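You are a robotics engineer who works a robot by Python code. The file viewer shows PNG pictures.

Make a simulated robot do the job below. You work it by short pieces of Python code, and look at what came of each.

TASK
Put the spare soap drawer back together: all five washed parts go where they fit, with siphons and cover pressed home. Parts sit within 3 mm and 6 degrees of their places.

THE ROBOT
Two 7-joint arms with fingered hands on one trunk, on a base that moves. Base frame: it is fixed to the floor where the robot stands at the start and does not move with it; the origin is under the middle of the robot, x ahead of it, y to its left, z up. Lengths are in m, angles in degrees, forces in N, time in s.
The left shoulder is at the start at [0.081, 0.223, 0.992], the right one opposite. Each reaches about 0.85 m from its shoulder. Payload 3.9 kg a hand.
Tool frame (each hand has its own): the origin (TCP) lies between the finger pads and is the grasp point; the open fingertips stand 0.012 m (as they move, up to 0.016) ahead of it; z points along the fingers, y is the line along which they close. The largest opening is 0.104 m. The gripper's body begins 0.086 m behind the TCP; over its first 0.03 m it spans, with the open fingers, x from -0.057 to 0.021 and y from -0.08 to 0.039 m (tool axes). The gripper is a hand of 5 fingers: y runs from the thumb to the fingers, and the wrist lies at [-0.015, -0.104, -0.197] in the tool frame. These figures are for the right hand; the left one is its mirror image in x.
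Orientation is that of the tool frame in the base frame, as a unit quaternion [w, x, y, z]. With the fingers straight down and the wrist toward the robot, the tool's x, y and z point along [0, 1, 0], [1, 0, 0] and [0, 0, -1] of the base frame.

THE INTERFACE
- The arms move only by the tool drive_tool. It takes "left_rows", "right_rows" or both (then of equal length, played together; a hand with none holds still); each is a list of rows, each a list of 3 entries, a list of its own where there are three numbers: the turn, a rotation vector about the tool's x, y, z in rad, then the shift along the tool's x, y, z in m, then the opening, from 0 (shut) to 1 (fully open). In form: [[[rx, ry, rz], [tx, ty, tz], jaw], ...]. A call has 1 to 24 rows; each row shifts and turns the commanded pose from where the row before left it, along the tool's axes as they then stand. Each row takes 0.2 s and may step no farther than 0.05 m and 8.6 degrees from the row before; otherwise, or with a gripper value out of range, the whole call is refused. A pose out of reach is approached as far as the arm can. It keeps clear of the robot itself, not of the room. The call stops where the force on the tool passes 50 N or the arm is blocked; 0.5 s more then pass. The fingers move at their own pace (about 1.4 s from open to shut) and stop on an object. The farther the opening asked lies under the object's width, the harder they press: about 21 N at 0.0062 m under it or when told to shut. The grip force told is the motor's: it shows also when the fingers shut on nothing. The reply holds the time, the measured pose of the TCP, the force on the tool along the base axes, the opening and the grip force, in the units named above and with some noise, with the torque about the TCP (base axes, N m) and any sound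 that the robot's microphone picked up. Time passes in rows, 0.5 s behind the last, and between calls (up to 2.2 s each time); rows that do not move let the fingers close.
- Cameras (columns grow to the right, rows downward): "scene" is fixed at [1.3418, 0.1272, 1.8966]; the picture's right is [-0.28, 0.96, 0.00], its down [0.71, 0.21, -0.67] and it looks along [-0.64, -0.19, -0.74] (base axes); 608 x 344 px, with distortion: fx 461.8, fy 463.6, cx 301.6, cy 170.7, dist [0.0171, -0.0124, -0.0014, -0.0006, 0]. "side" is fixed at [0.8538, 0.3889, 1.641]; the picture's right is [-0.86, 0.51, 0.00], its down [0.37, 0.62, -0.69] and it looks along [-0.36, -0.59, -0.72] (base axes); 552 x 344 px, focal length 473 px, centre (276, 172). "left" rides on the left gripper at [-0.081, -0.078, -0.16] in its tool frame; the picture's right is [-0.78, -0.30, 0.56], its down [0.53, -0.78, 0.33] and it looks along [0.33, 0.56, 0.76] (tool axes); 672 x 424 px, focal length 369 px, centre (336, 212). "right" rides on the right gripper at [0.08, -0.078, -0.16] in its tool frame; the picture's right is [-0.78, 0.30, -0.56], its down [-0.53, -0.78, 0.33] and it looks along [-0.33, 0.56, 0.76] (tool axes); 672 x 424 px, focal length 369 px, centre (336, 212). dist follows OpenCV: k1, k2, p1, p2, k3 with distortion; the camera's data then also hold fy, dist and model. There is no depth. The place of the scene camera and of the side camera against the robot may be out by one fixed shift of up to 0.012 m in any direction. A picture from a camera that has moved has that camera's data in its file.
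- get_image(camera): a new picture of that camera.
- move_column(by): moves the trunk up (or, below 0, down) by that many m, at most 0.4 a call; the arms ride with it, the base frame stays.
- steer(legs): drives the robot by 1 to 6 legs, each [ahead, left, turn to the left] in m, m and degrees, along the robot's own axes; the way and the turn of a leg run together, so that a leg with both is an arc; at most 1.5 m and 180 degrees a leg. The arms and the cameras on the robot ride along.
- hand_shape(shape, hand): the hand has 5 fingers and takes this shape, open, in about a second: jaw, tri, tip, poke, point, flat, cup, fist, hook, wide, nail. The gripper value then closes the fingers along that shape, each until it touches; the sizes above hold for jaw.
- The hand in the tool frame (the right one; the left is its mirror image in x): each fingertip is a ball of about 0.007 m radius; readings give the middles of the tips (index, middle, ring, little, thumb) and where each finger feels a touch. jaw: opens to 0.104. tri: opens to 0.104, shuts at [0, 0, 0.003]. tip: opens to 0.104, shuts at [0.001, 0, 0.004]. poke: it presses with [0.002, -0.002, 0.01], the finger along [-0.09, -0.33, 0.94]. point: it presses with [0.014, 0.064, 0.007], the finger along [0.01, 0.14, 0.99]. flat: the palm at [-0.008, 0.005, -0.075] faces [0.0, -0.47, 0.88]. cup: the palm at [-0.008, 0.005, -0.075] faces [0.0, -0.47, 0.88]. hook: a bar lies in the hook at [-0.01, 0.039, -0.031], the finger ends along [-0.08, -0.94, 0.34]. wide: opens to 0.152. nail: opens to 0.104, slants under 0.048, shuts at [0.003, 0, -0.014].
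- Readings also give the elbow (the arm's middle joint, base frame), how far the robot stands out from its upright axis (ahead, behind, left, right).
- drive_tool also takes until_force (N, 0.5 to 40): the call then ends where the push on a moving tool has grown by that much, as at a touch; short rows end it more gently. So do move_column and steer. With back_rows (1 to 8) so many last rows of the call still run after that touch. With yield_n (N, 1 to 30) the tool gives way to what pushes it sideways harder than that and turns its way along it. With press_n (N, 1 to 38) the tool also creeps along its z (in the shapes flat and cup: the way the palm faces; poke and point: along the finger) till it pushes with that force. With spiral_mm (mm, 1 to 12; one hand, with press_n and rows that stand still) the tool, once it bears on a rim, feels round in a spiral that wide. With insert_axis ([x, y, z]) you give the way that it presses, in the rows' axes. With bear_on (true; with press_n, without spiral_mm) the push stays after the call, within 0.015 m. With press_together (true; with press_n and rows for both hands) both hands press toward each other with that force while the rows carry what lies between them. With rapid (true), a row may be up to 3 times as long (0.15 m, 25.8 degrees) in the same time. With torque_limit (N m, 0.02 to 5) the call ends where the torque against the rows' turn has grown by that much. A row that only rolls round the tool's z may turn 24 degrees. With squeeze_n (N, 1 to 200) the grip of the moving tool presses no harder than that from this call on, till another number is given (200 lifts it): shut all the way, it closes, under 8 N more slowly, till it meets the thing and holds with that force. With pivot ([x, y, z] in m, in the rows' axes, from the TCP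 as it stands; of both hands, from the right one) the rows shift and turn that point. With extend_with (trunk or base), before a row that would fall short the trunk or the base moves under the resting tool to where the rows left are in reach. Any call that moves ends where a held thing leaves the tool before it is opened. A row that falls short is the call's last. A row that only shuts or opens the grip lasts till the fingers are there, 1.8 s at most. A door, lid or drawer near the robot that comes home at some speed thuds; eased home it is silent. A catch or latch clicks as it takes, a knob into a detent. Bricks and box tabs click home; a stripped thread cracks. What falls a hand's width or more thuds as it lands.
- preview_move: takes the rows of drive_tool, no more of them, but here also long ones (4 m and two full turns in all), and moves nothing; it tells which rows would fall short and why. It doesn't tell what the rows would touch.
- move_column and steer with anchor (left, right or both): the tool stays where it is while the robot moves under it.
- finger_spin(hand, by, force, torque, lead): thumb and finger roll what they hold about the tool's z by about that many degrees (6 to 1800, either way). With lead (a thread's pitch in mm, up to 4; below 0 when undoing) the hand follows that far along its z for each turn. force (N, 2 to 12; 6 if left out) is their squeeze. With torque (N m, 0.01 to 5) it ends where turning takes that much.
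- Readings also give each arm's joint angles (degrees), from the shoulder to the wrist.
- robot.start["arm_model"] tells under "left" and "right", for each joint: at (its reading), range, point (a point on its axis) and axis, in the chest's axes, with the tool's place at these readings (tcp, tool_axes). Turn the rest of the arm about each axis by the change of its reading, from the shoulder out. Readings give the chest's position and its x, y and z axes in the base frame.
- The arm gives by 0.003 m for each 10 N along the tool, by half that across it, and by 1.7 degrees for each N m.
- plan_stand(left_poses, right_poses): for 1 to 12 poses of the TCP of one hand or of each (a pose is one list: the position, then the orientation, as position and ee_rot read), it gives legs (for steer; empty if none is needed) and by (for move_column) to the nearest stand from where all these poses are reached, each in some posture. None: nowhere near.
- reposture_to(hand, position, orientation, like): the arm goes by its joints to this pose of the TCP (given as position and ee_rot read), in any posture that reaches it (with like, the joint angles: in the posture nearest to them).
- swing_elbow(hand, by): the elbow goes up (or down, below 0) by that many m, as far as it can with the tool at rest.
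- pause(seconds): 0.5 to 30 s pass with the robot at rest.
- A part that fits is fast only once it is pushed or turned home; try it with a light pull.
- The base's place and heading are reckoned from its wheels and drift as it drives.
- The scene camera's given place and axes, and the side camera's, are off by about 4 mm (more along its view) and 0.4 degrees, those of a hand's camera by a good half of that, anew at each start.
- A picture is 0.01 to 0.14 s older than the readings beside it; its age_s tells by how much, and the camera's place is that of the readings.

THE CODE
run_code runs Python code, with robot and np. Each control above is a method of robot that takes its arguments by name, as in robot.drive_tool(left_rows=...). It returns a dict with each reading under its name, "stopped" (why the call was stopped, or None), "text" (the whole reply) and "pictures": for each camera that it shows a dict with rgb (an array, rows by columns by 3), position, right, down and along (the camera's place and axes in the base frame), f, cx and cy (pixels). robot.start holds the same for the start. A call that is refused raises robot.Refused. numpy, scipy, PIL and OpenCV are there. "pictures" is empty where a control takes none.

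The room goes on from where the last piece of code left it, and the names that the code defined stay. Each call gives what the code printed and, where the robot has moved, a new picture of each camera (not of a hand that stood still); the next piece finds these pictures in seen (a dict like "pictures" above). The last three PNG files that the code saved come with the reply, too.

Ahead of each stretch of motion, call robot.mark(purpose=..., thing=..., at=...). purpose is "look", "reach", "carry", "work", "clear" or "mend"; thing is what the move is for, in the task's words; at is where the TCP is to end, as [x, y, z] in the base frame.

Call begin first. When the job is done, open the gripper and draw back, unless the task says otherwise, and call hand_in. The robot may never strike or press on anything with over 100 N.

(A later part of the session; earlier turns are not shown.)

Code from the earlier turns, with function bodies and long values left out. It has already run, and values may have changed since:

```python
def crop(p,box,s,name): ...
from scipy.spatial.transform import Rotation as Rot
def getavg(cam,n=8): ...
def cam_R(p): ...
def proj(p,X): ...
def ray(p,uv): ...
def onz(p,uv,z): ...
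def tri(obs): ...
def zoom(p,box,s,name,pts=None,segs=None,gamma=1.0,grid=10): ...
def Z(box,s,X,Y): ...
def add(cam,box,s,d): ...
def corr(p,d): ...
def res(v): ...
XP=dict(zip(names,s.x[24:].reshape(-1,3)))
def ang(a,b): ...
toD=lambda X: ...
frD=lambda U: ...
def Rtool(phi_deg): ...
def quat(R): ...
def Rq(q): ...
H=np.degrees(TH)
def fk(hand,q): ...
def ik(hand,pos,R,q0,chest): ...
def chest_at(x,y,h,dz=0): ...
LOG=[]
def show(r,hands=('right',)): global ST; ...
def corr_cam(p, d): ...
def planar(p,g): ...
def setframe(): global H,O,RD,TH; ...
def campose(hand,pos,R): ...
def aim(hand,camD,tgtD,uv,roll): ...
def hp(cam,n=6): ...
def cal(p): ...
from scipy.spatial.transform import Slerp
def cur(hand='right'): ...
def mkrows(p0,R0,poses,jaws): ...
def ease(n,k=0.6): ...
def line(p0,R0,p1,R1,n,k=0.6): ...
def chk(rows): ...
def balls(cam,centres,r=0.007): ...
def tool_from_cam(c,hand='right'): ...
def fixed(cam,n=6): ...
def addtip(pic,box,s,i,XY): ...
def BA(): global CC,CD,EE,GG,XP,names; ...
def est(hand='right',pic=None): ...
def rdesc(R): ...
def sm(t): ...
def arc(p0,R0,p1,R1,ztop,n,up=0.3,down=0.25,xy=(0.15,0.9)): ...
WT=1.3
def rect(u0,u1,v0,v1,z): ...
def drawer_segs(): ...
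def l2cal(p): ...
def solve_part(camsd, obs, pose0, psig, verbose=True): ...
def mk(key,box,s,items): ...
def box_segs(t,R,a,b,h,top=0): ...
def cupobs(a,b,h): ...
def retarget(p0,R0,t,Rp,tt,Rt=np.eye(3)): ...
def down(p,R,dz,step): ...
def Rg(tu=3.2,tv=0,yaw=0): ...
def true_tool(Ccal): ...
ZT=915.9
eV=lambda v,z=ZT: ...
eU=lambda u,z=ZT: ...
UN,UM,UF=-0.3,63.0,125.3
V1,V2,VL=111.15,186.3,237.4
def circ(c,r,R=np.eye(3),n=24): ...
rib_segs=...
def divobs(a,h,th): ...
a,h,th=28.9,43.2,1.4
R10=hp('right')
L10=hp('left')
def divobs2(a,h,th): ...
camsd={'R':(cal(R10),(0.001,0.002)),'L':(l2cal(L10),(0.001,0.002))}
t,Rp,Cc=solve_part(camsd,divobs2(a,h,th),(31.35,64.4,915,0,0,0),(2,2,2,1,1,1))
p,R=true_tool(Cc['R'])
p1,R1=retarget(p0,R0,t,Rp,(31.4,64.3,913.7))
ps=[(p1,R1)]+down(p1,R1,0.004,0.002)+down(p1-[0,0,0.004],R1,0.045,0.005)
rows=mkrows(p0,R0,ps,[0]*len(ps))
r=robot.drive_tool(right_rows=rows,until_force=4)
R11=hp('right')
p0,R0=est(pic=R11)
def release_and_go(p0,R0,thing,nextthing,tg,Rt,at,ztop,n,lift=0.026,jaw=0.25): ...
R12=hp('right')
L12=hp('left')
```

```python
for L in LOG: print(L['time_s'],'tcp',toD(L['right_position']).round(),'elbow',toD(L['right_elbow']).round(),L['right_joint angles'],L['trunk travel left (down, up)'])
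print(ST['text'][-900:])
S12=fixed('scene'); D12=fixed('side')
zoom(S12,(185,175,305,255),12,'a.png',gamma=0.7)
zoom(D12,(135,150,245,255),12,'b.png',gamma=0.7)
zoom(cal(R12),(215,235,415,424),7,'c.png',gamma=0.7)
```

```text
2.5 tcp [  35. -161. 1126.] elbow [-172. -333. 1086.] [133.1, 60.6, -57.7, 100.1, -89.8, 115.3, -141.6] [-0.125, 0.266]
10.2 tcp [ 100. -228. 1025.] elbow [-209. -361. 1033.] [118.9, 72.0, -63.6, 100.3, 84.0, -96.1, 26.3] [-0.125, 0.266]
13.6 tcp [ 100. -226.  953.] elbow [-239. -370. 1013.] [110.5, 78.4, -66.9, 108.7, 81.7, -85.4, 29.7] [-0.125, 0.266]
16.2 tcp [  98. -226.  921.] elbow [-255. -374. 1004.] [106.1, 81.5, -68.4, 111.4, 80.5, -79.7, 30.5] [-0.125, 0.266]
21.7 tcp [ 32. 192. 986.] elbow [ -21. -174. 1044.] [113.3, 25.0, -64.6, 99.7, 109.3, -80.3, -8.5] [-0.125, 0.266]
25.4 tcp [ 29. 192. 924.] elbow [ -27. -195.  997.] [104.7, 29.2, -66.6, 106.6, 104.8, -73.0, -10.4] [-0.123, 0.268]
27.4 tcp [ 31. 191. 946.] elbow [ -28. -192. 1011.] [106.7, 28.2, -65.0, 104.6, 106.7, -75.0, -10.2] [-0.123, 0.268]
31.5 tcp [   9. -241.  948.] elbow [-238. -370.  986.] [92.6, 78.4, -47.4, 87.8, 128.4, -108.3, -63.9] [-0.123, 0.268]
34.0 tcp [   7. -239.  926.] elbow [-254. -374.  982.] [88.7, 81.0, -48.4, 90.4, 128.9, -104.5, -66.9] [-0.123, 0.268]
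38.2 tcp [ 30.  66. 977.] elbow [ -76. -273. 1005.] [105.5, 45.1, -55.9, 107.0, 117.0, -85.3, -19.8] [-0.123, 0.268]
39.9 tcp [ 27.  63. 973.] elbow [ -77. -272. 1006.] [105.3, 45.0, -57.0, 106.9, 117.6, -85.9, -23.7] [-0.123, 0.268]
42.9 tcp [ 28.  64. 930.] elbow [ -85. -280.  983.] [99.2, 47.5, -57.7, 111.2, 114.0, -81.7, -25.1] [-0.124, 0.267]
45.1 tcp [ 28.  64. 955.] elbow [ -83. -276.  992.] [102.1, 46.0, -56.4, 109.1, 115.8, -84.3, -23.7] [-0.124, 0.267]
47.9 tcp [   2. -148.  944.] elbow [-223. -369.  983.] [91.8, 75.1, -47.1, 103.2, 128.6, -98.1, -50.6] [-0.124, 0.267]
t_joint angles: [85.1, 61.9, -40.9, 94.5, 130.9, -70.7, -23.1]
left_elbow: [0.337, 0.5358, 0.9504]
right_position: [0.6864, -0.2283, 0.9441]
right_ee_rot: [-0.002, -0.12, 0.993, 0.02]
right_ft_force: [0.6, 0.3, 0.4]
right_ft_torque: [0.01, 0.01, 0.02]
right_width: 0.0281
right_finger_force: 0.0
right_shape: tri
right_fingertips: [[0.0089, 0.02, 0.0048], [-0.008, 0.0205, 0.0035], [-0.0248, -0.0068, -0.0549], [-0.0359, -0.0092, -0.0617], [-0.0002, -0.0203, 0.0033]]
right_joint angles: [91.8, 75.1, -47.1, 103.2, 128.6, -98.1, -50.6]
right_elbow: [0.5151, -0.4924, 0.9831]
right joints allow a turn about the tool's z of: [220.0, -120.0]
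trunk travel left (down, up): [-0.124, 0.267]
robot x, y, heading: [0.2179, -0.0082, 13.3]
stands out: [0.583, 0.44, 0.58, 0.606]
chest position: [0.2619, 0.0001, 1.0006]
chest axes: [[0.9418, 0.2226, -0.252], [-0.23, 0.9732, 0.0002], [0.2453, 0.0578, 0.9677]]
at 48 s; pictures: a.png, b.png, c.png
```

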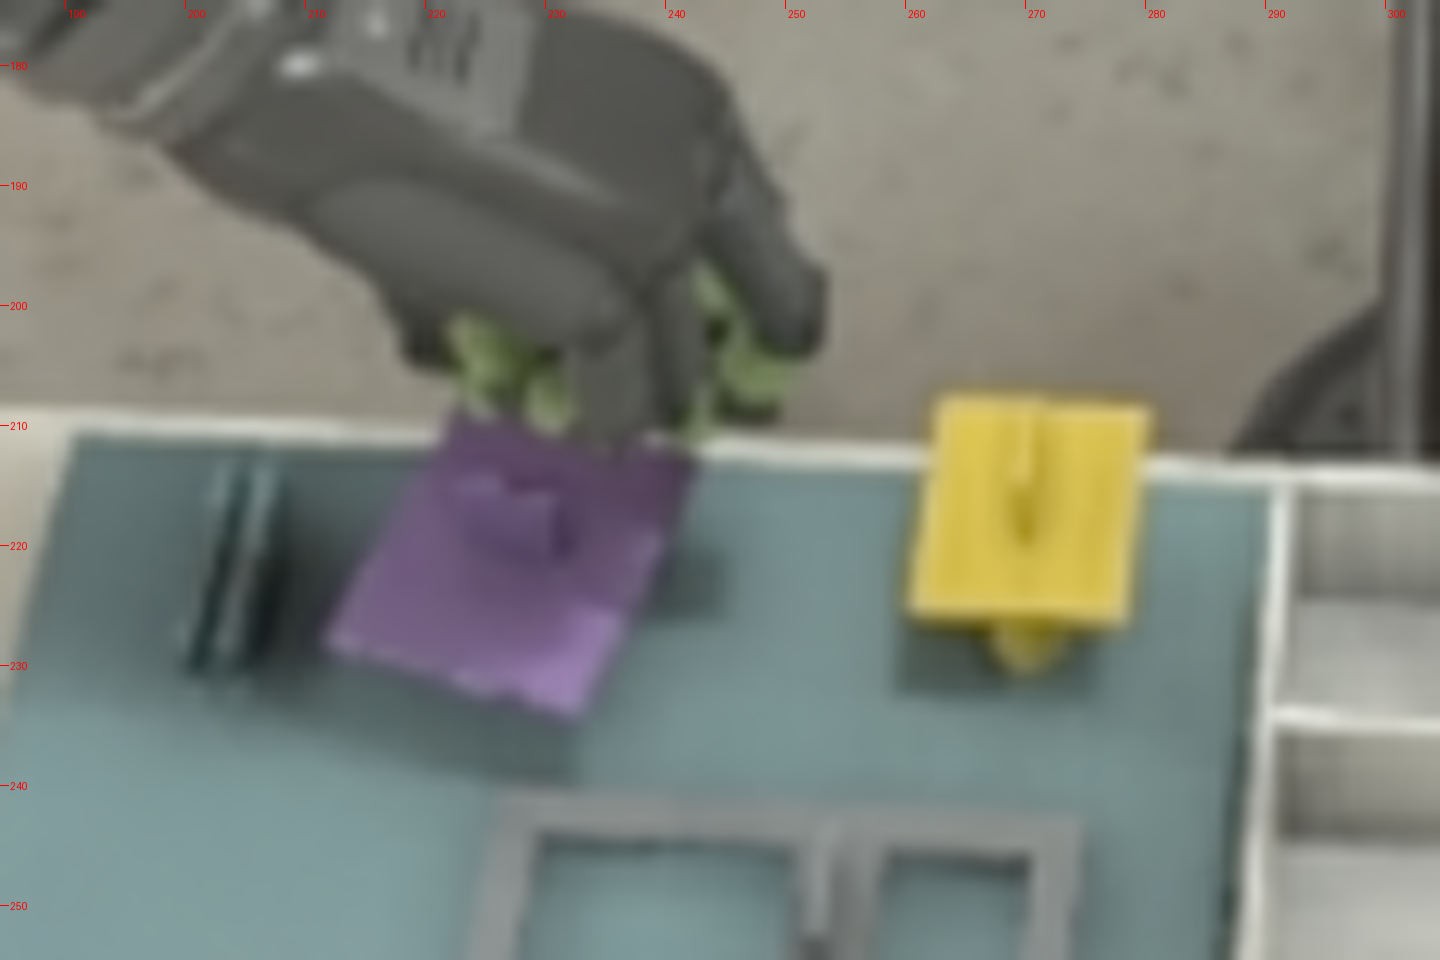

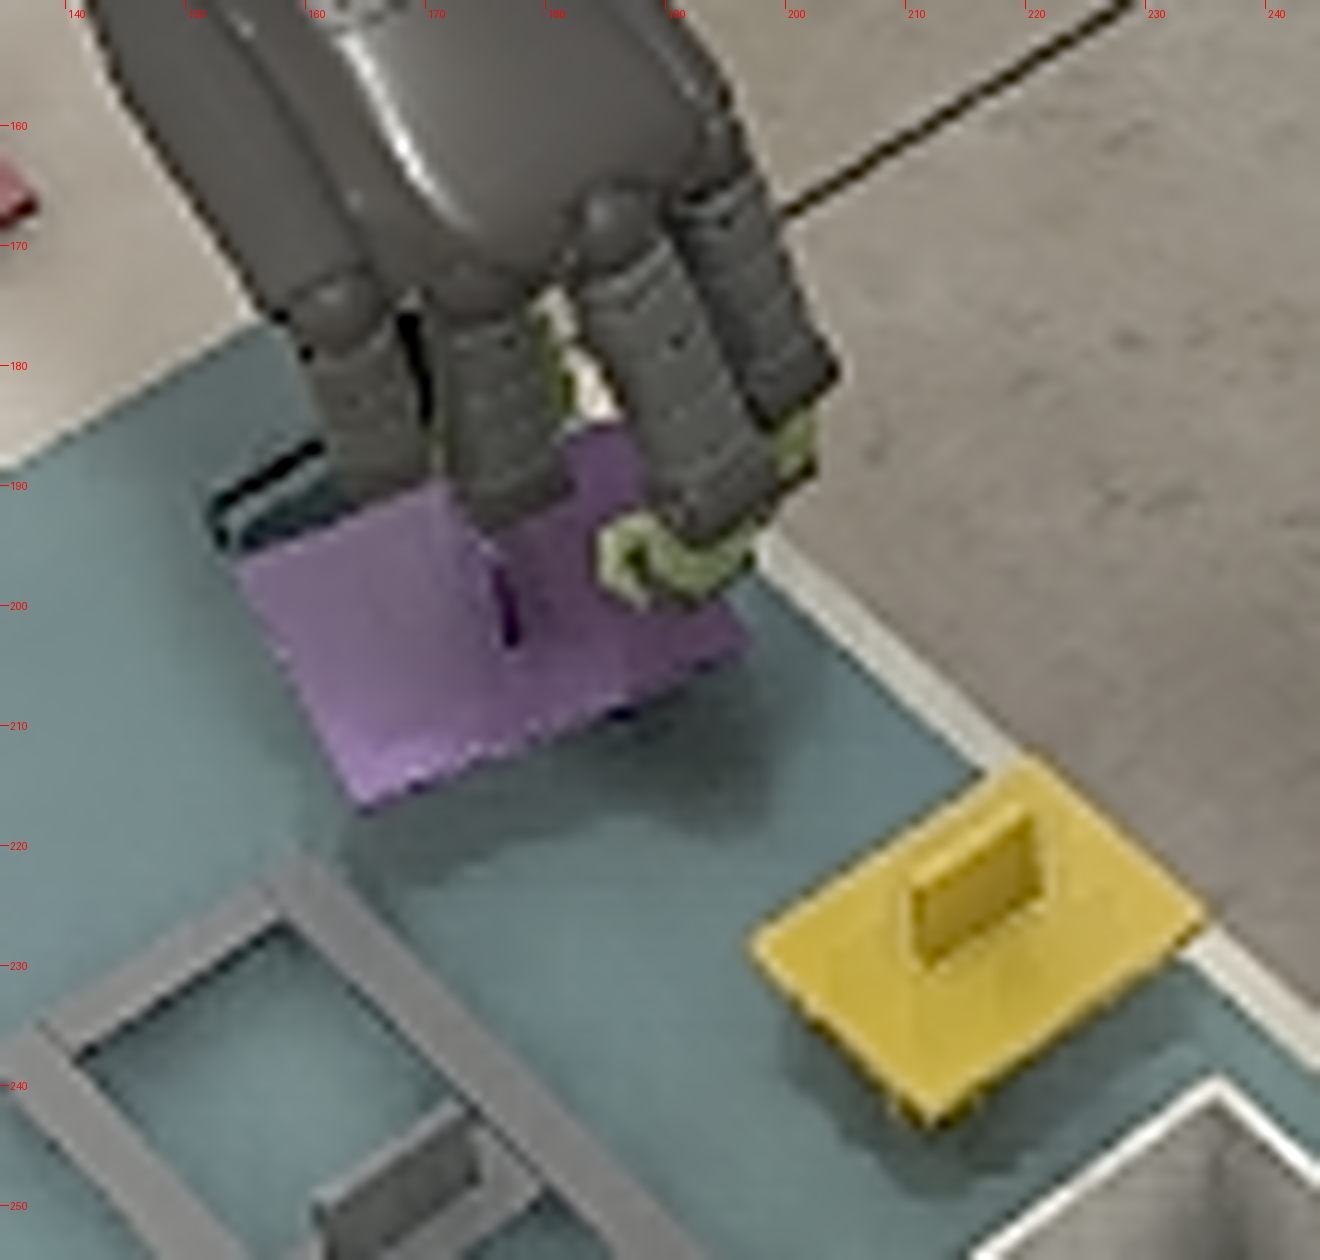

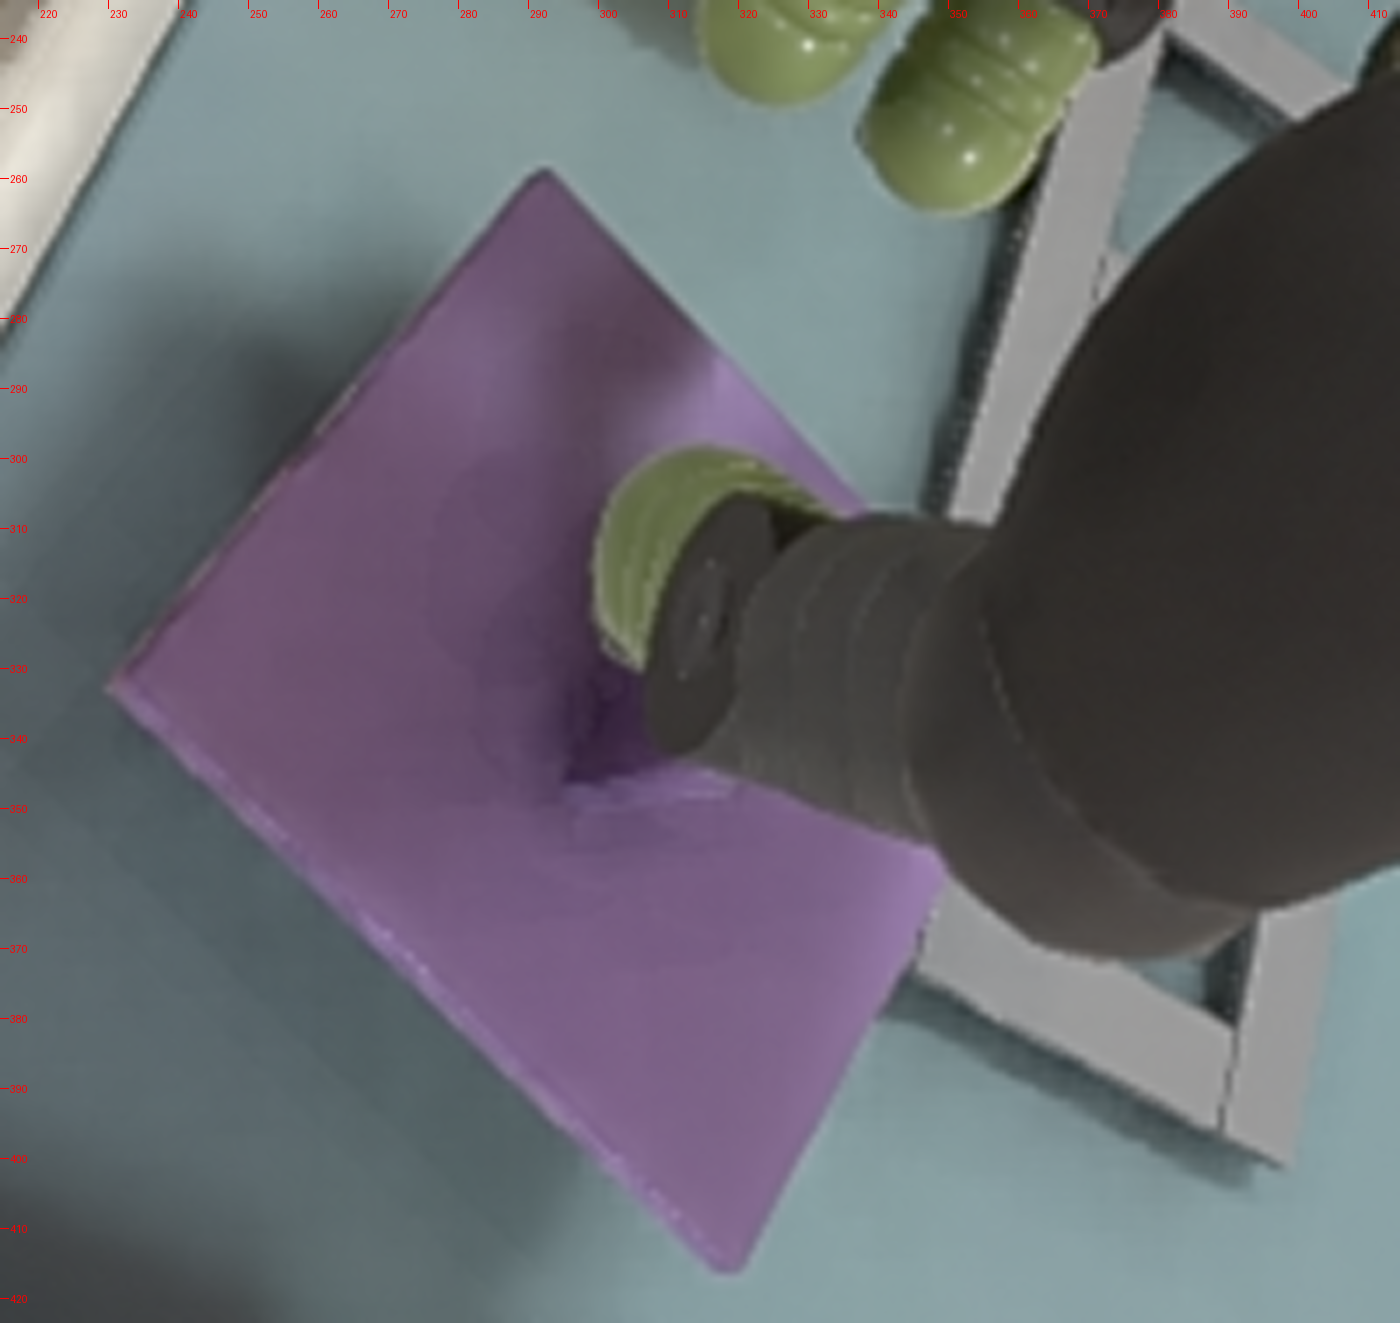

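```python
def lfix(p):
    # the left camera has not moved; use its fitted pose with the fresh picture
    q=dict(LCAM); q['rgb']=p['rgb']; return q
LCAM=dict(Cc['L'])
pa,pb=29.0,35.0
obs=mk('R',(215,235),7,[('P',(-pa,-pb,0),(546,167),0.6),('P',(pa,-pb,0),(125,678),1.0),('P',(pa,pb,0),(738,1272),0.8),('P',((-pa,-pb,0),(-pa,pb,0)),(865,510)),('P',((-pa,pb,0),(pa,pb,0)),(935,900)),('D',(61.3,-167.9,874.3),(918,975),0.7),('D',(124.5,-167.7,874.4),(1288,1166),0.7)])
obs+=mk('R',(290,0),7,[('D',(UN,0,ZT),(513,897)),('D',(UN,VL,ZT),(847,36)),('D',(UM,VL,ZT),(1096,295)),('D',(UF,V1,ZT),(1275,955)),('D',(UM,V1,ZT),(1008,700)),('D',(-27.5,-33.4,902.3),(177,994))])
obs+=mk('L',(440,50),9,[('P',(-pa,pb,0),(592,450)),('P',(pa,-pb,0),(1105,241))])
obs+=mk('S',(185,175),12,[('P',(-pa,pb,0),(578,717)),('P',(pa,pb,0),(327,645)),('P',(-pa,-pb,0),(700,455))])
obs+=mk('D',(135,150),12,[('P',(-pa,pb,0),(360,808)),('P',(pa,pb,0),(230,565)),('P',(-pa,-pb,0),(755,645))])
camsd={'R':(cal(R12),(0.001,0.002)),'L':(lfix(L12),(0.0005,0.001)),'S':(S12,(0.0002,0.0003)),'D':(D12,(0.0002,0.0003))}
t,Rp,Cc12=solve_part(camsd,obs,(18,-167,903.7,0,0,-103),(5,5,5,8,8,10))
print('tube bottom',t+Rp@[0,-16,-36.4],'axis',Rp[:,2],'y',Rp[:,1],np.degrees(np.arctan2(Rp[1,1],Rp[0,1])))
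p,R=true_tool(Cc12['R']); print(toD(p),rdesc(R))
def sip_segs(t,R,a,b,off,h=36.4):
    s=box_segs(t,R,a,b,3)+box_segs(t,R,12,2,21,top=21)
    return s+circ(t+R@np.array([off[0],off[1],-h]),7,R)
zoom(Cc12['R'],(215,235,415,424),5,'a.png',segs=sip_segs(t,Rp,pa,pb,(0,-16)),gamma=0.7)
zoom(Cc12['L'],(490,55,590,125),10,'b.png',segs=sip_segs(t,Rp,pa,pb,(0,-16)),gamma=0.7)
```

```text
part [  18.55 -166.84  903.47] rot(u,v,z) [  -3.12    0.85 -105.17] sd [0.33 0.34 0.45] [0.59 0.68 0.33]
  R [-0.9 -0.8 -0.1] [-0.03  0.01 -0.04] [[-0.1, -0.1], [-0.0, 0.4], [0.3, 0.8], [0.1], [-0.2], [-12.7, -7.0], [0.4, 0.3], [0.1, -0.2], [0.2, 0.1], [0.1, 0.0], [0.0, -0.1], [-0.3, -0.1], [0.0, 0.2]]
  L [ 0.1 -0.1 -0.1] [-0.02 -0.01  0.01] [[0.1, -0.1], [0.0, -0.0]]
  S [ 0. -0.  0.] [-0.   -0.01 -0.  ] [[-0.1, -0.1], [0.1, -0.3], [0.4, 0.2]]
  D [-0.  0. -0.] [0.01 0.   0.  ] [[-0.3, 0.2], [0.7, 0.2], [-0.3, -0.0]]
tube bottom [   1.4779 -163.3148  867.7404] axis [0.0453 0.0184 0.9988] y [ 0.9642 -0.2625 -0.0389] -15.228113483932878
[   2.5453 -149.1057  942.7952] heading-H 91.03 tilt_u 2.29 tilt_v 0.00
at 48 s; pictures: a.png, b.png
```

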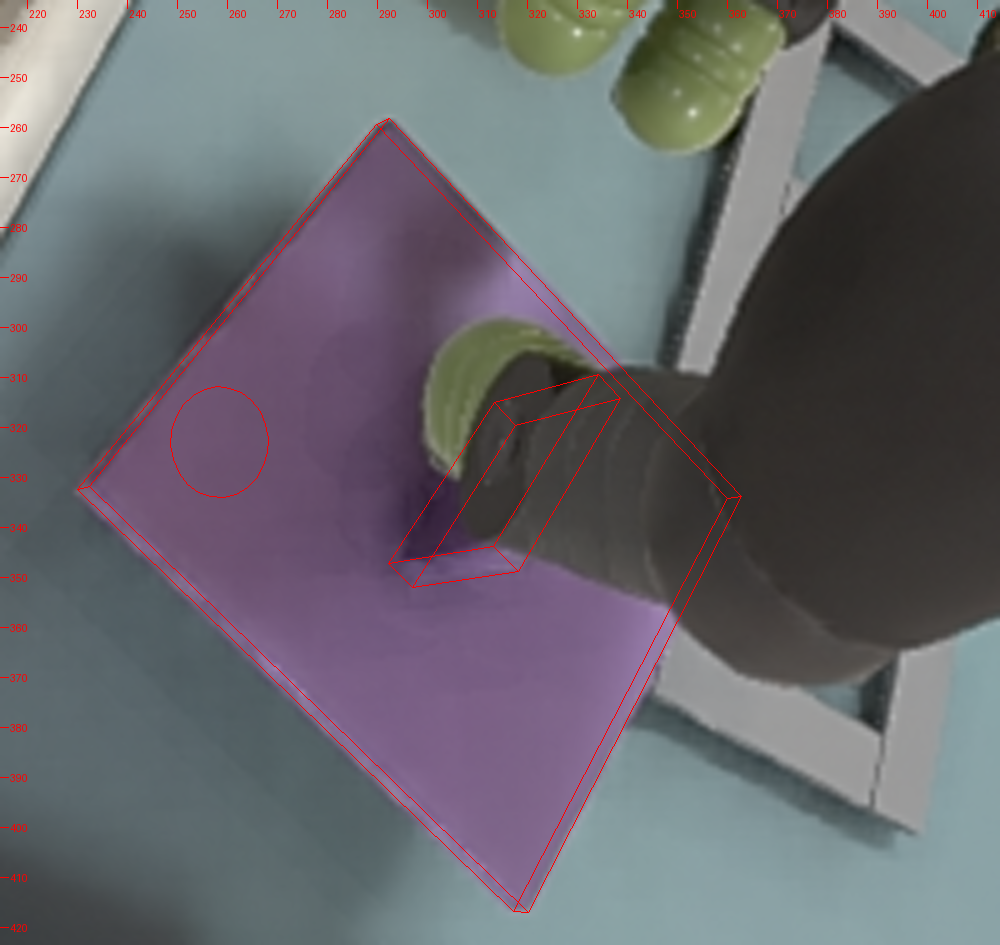

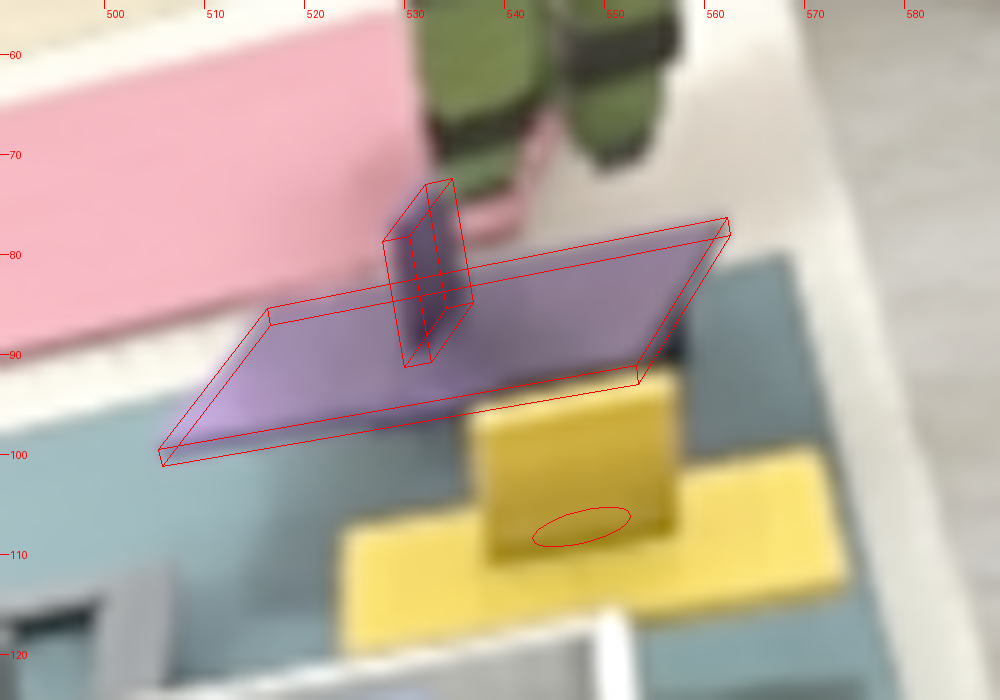

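```python
for L in LOG[-2:]: print([k for k in L if 'sound' in k or 'hear' in k], [l for l in L['text'].split('\n') if 'sound' in l or 'hear' in l])
def Rh(hd,tilt=2.6): return Rtool(H+hd)@Rot.from_rotvec([-np.radians(tilt),0,0]).as_matrix()
p0,R0=true_tool(Cc12['R'])
tg=frD((16.75,-166.65,947)); n=17
sl=Slerp([0,1],Rot.from_matrix([R0,Rh(-15)])); ps=[]
for tt,s in zip(np.arange(1,n+1)/n,ease(n,0.5)):
    p=p0+(tg-p0)*sm(tt/0.85); p[2]=p0[2]+(0.957-p0[2])*sm(tt/0.18)+(tg[2]-0.957)*sm((tt-0.75)/0.25); ps.append((p,sl(min(s,1)).as_matrix()))
rows=mkrows(p0,R0,ps,[0.25]*n); print(chk(rows))
pv=robot.preview_move(right_rows=rows)['text']; print(pv[:200])
if pv.startswith('every row'):
    robot.mark(purpose='mend',thing='purple siphon',at=[float(x) for x in frD((16.75,-166.65,918.3))])
    r=robot.drive_tool(right_rows=rows); show(r)
    R13=hp('right'); L13=hp('left')
    zoom(cal(R13),(150,150,420,424),5,'a.png',segs=sip_segs(t,Rp,pa,pb,(0,-16)),pts=np.array(list(XP.values())),gamma=0.7)
    zoom(lfix(L13),(490,40,590,125),10,'b.png',segs=sip_segs(t,Rp,pa,pb,(0,-16)),gamma=0.7)
```

```text
[] []
[] []
(np.float64(0.0068), np.float64(7.8))
every row is in reach
right fingertips at the last pose, as now bent (base frame): [[0.725, -0.233, 0.944], [0.724, -0.25, 0.944], [0.694, -0.266, 1.002], [0.691, -0.277, 1.009], [0.683, -0.24, 0.944]
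t 51.9 stopped None
right pos [  16.7 -165.   948. ] F [0.2, -0.1, 0.4] M [0.0, 0.02, 0.0] w 0.0281 grip 0.0 q [98.1, 79.7, -47.8, 133.5, 77.2, -100.9, 62.1]
at 52 s; pictures: scene, right, side, a.png, b.png
```

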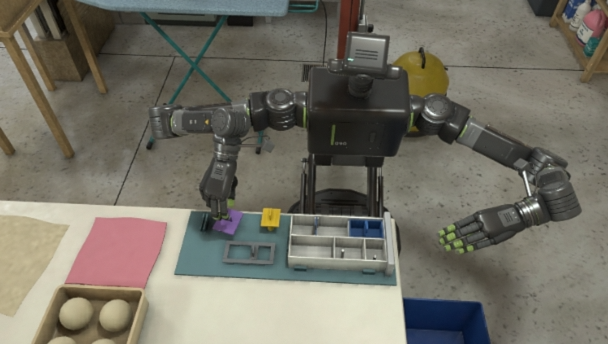

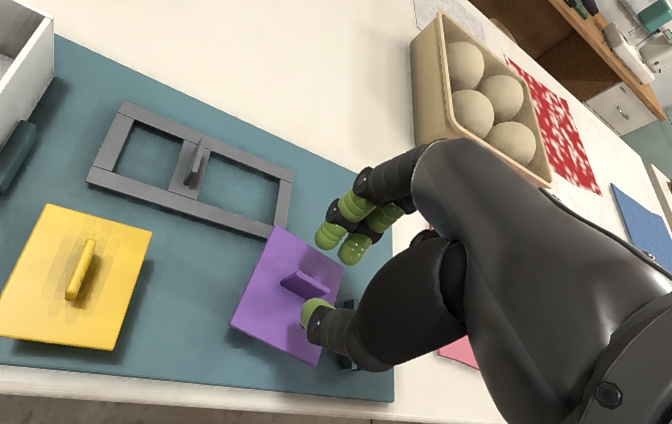

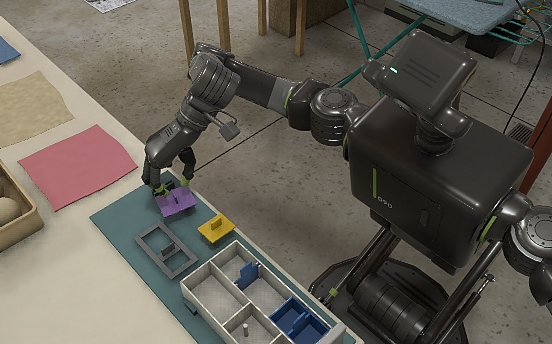

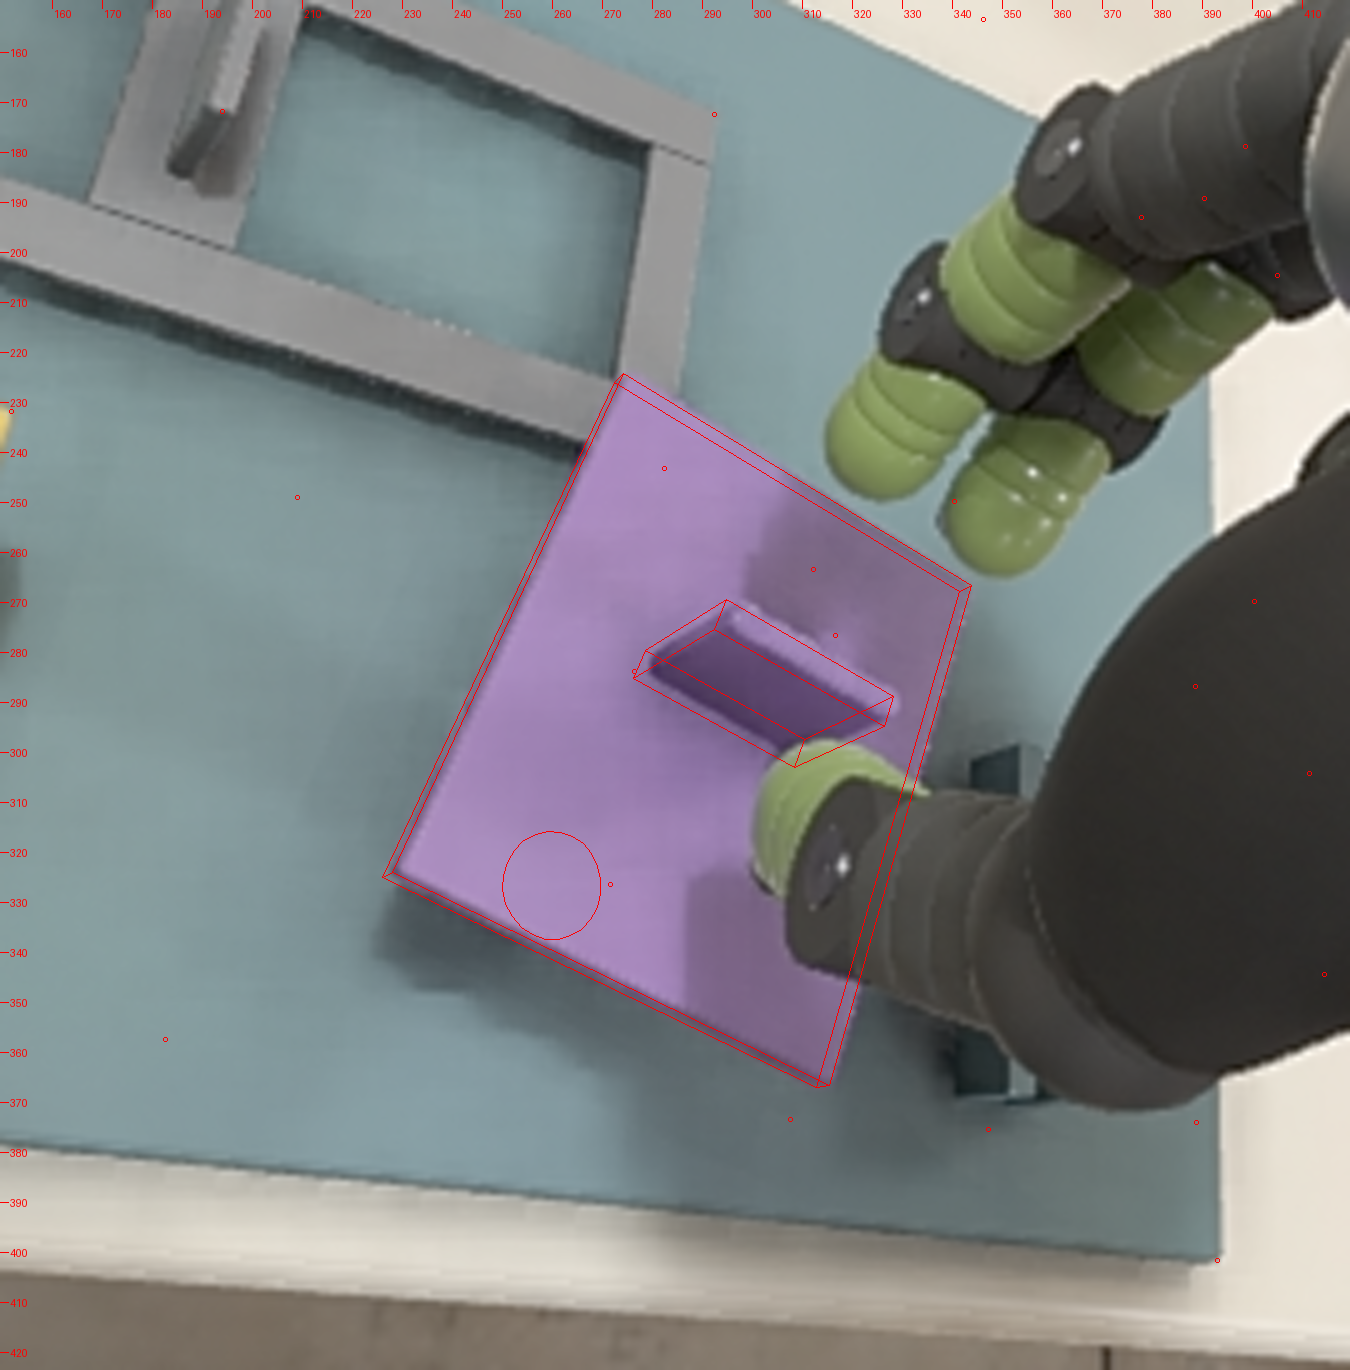

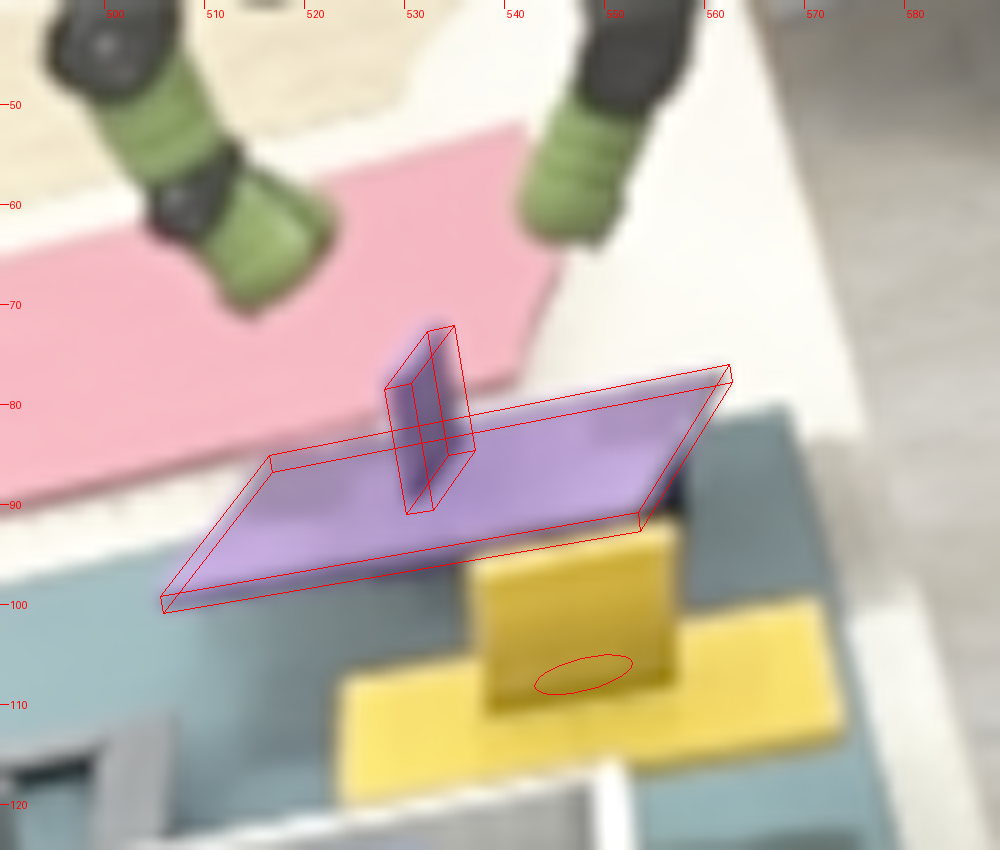

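```python
p0,R0=true_tool(cal(R13)); print(toD(p0),rdesc(R0))
tg=frD((16.75,-167.1,918.5))
rows=mkrows(p0,R0,line(p0,R0,tg,Rh(-15),4),[0.25,0.22,0.2,0.18])+[[[0,0,0],[0,0,0],0.0]]
robot.mark(purpose='reach',thing='purple siphon',at=[float(x) for x in tg])
r=robot.drive_tool(right_rows=rows); show(r); print(r.get('right_touch'))
R14=hp('right'); L14=hp('left'); p0,R0=est(pic=R14); print(toD(p0),rdesc(R0))
zoom(cal(R14),(200,170,420,400),5,'a.png',segs=sip_segs(t,Rp,pa,pb,(0,-16)),gamma=0.7)
zoom(lfix(L14),(490,40,590,125),10,'b.png',segs=sip_segs(t,Rp,pa,pb,(0,-16)),gamma=0.7)
```

```text
[  15.8798 -165.2403  947.158 ] heading-H -14.86 tilt_u -0.44 tilt_v -2.33
t 54.2 stopped None
right pos [  15.7 -165.7  919.7] F [-0.4, 0.2, 0.3] M [-0.02, 0.03, 0.02] w 0.0 grip 21.5 q [93.6, 82.5, -49.8, 136.3, 73.6, -96.2, 63.7]
[[0.0081, 0.0028, 0.0046], [-0.0072, 0.0026, 0.0031], None, None, [0.0005, -0.0013, 0.0028]]
[  15.157  -165.7222  918.4903] heading-H -15.21 tilt_u -0.96 tilt_v -2.28
at 54 s; pictures: scene, right, side, a.png, b.png
```

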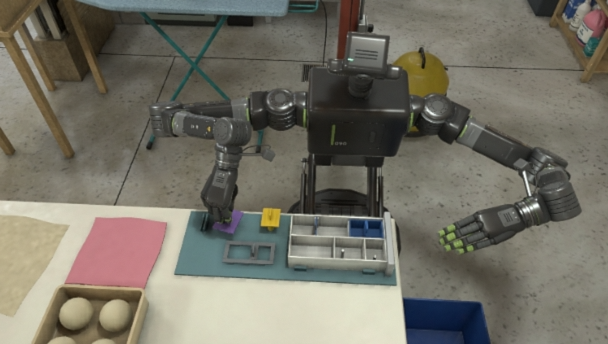

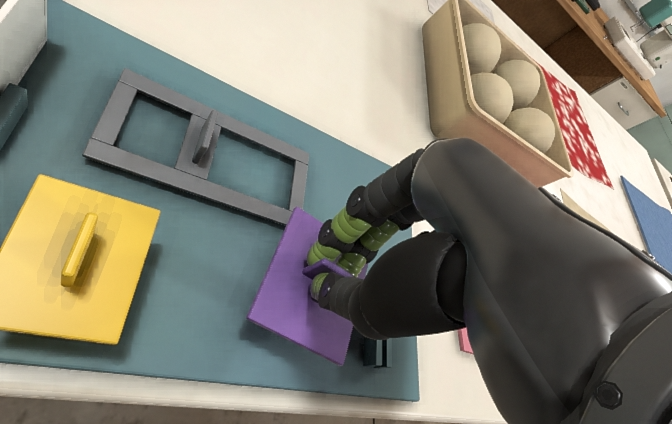

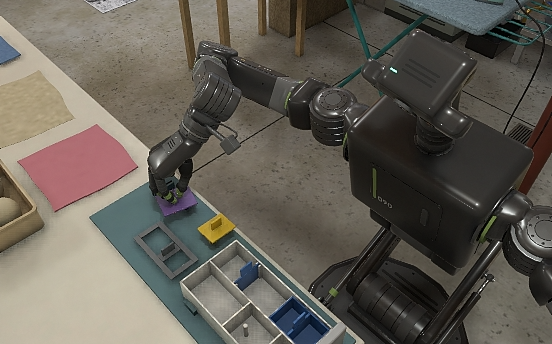

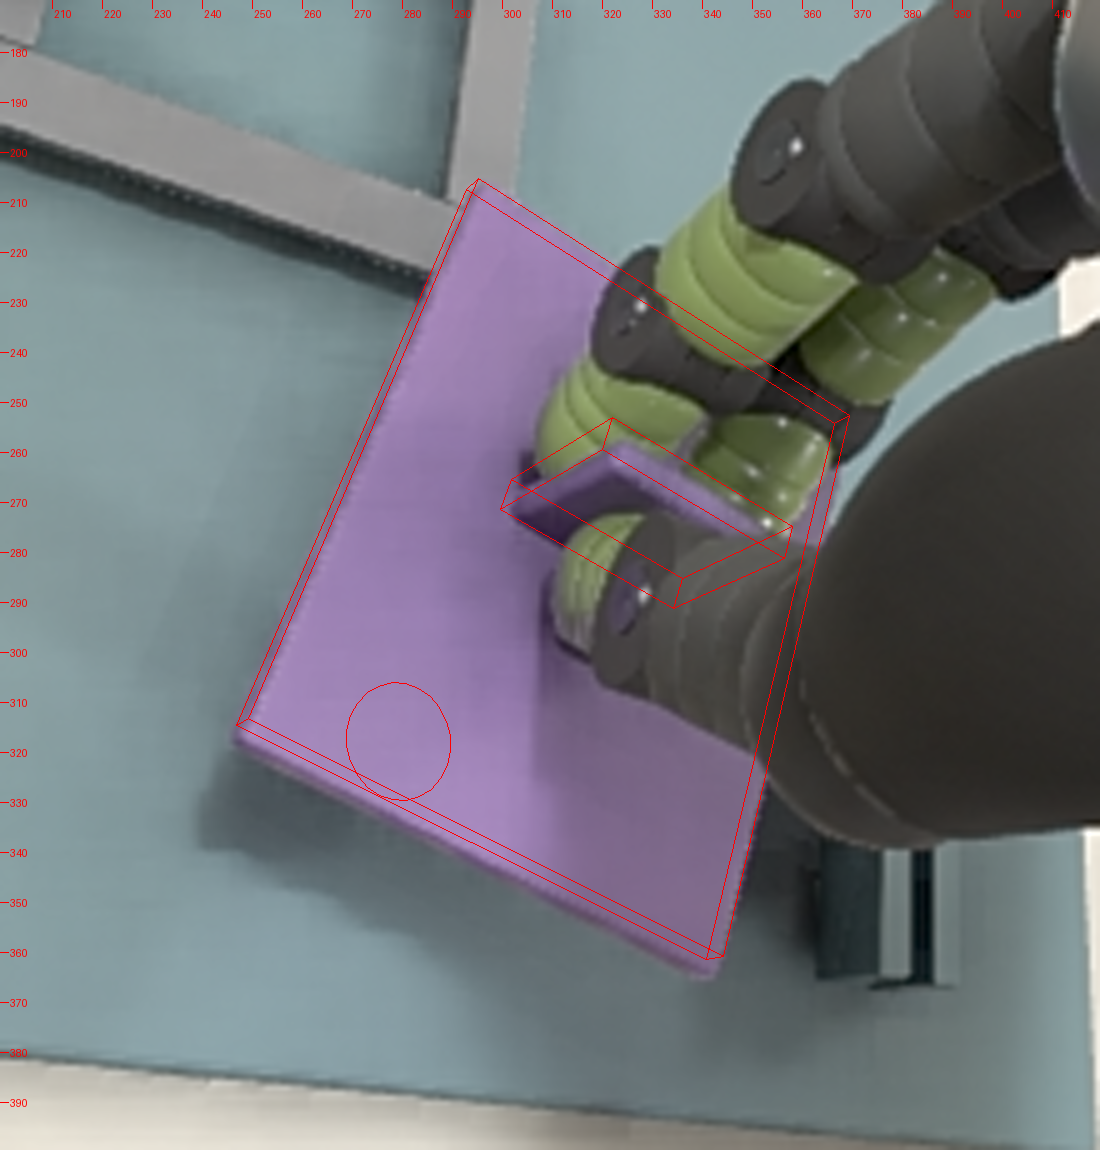

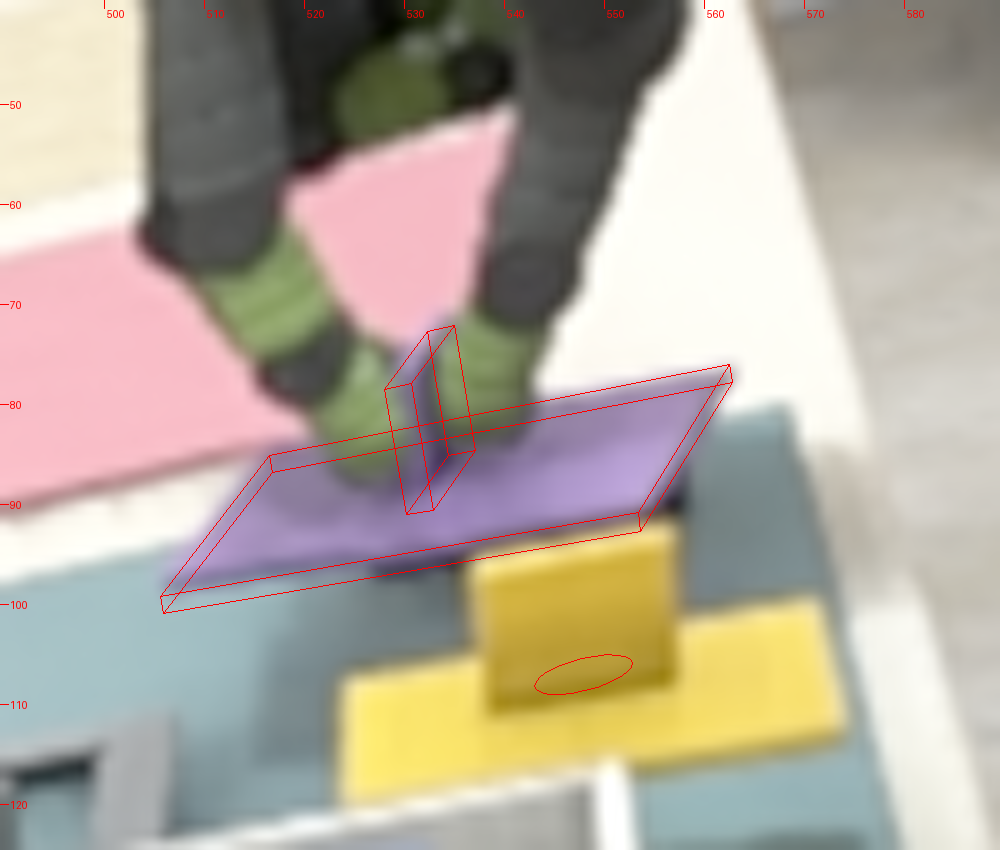

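```python
def lift_carry(p0,R0,tg,Rt,ztop,nl=5,n=19,lift=0.04):
    ps=[(p0+np.array([0,0,lift*s]),R0) for s in (np.arange(1,nl+1)/nl)**1.3]
    q0=ps[-1][0]; sl=Slerp([0,1],Rot.from_matrix([R0,Rt]))
    for tt in np.arange(1,n+1)/n:
        w=np.clip((tt-0.03)/0.8,0,1); s=0.75*sm(w)+0.25*w
        wr=np.clip(tt/0.88,0,1); sr=0.4*sm(wr)+0.6*wr
        p=q0+(tg-q0)*s; a=np.clip(tt/0.25,0,1)
        p[2]=q0[2]+(ztop-q0[2])*(1-(1-a)**2)+(tg[2]-ztop)*sm((tt-0.72)/0.28)
        ps.append((p,sl(min(sr,1)).as_matrix()))
    return ps
tg=frD((94.0,147.5,963))
ps=lift_carry(p0,R0,tg,Rh(90),0.995)
rows=mkrows(p0,R0,ps,[0]*len(ps)); print(chk(rows)); print(np.array([toD(p) for p,_ in ps]).round().tolist())
pv=robot.preview_move(right_rows=rows)['text']; print(pv[:100])
if pv.startswith('every row'):
    robot.mark(purpose='carry',thing='purple siphon',at=[float(x) for x in frD((94,147.5,923))])
    r=robot.drive_tool(right_rows=rows); show(r); print(r.get('right_touch'))
    R15=hp('right'); L15=hp('left'); S15=fixed('scene'); D15=fixed('side')
    zoom(cal(R15),(170,150,410,424),5,'a.png',gamma=0.8)
    zoom(lfix(L15),(395,90,575,240),8,'b.png',gamma=1.0)
    zoom(S15,(315,205,395,275),16,'c.png',gamma=0.8)
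```

```text
(np.float64(0.0291), np.float64(7.5))
[[15.0, -166.0, 923.0], [15.0, -166.0, 931.0], [15.0, -166.0, 939.0], [15.0, -166.0, 948.0], [15.0, -166.0, 958.0], [16.0, -163.0, 972.0], [18.0, -153.0, 983.0], [22.0, -137.0, 990.0], [27.0, -118.0, 994.0], [33.0, -95.0, 995.0], [39.0, -69.0, 995.0], [46.0, -42.0, 995.0], [53.0, -14.0, 995.0], [60.0, 14.0, 995.0], [67.0, 42.0, 995.0], [74.0, 68.0, 995.0], [80.0, 92.0, 995.0], [85.0, 113.0, 995.0], [89.0, 130.0, 995.0], [93.0, 142.0, 990.0], [94.0, 148.0, 982.0], [94.0, 148.0, 973.0], [94.0, 148.0, 966.0], [94.0, 148.0, 963.0]]
every row is in reach
right fingertips at the last pose, as now bent (base frame): [[0.702, 0.085, 0
t 60.2 stopped None
right pos [ 96.4 147.  965. ] F [0.1, -0.6, -0.3] M [-0.01, 0.01, 0.02] w 0.0 grip 21.1 q [99.9, 25.4, -51.6, 91.3, 102.0, -89.5, -21.0]
[[0.0067, 0.0035, 0.0039], [-0.009, 0.0025, 0.0037], None, None, [-0.0008, -0.0009, 0.0025]]
at 60 s; pictures: scene, right, side, a.png, b.png, c.png
```

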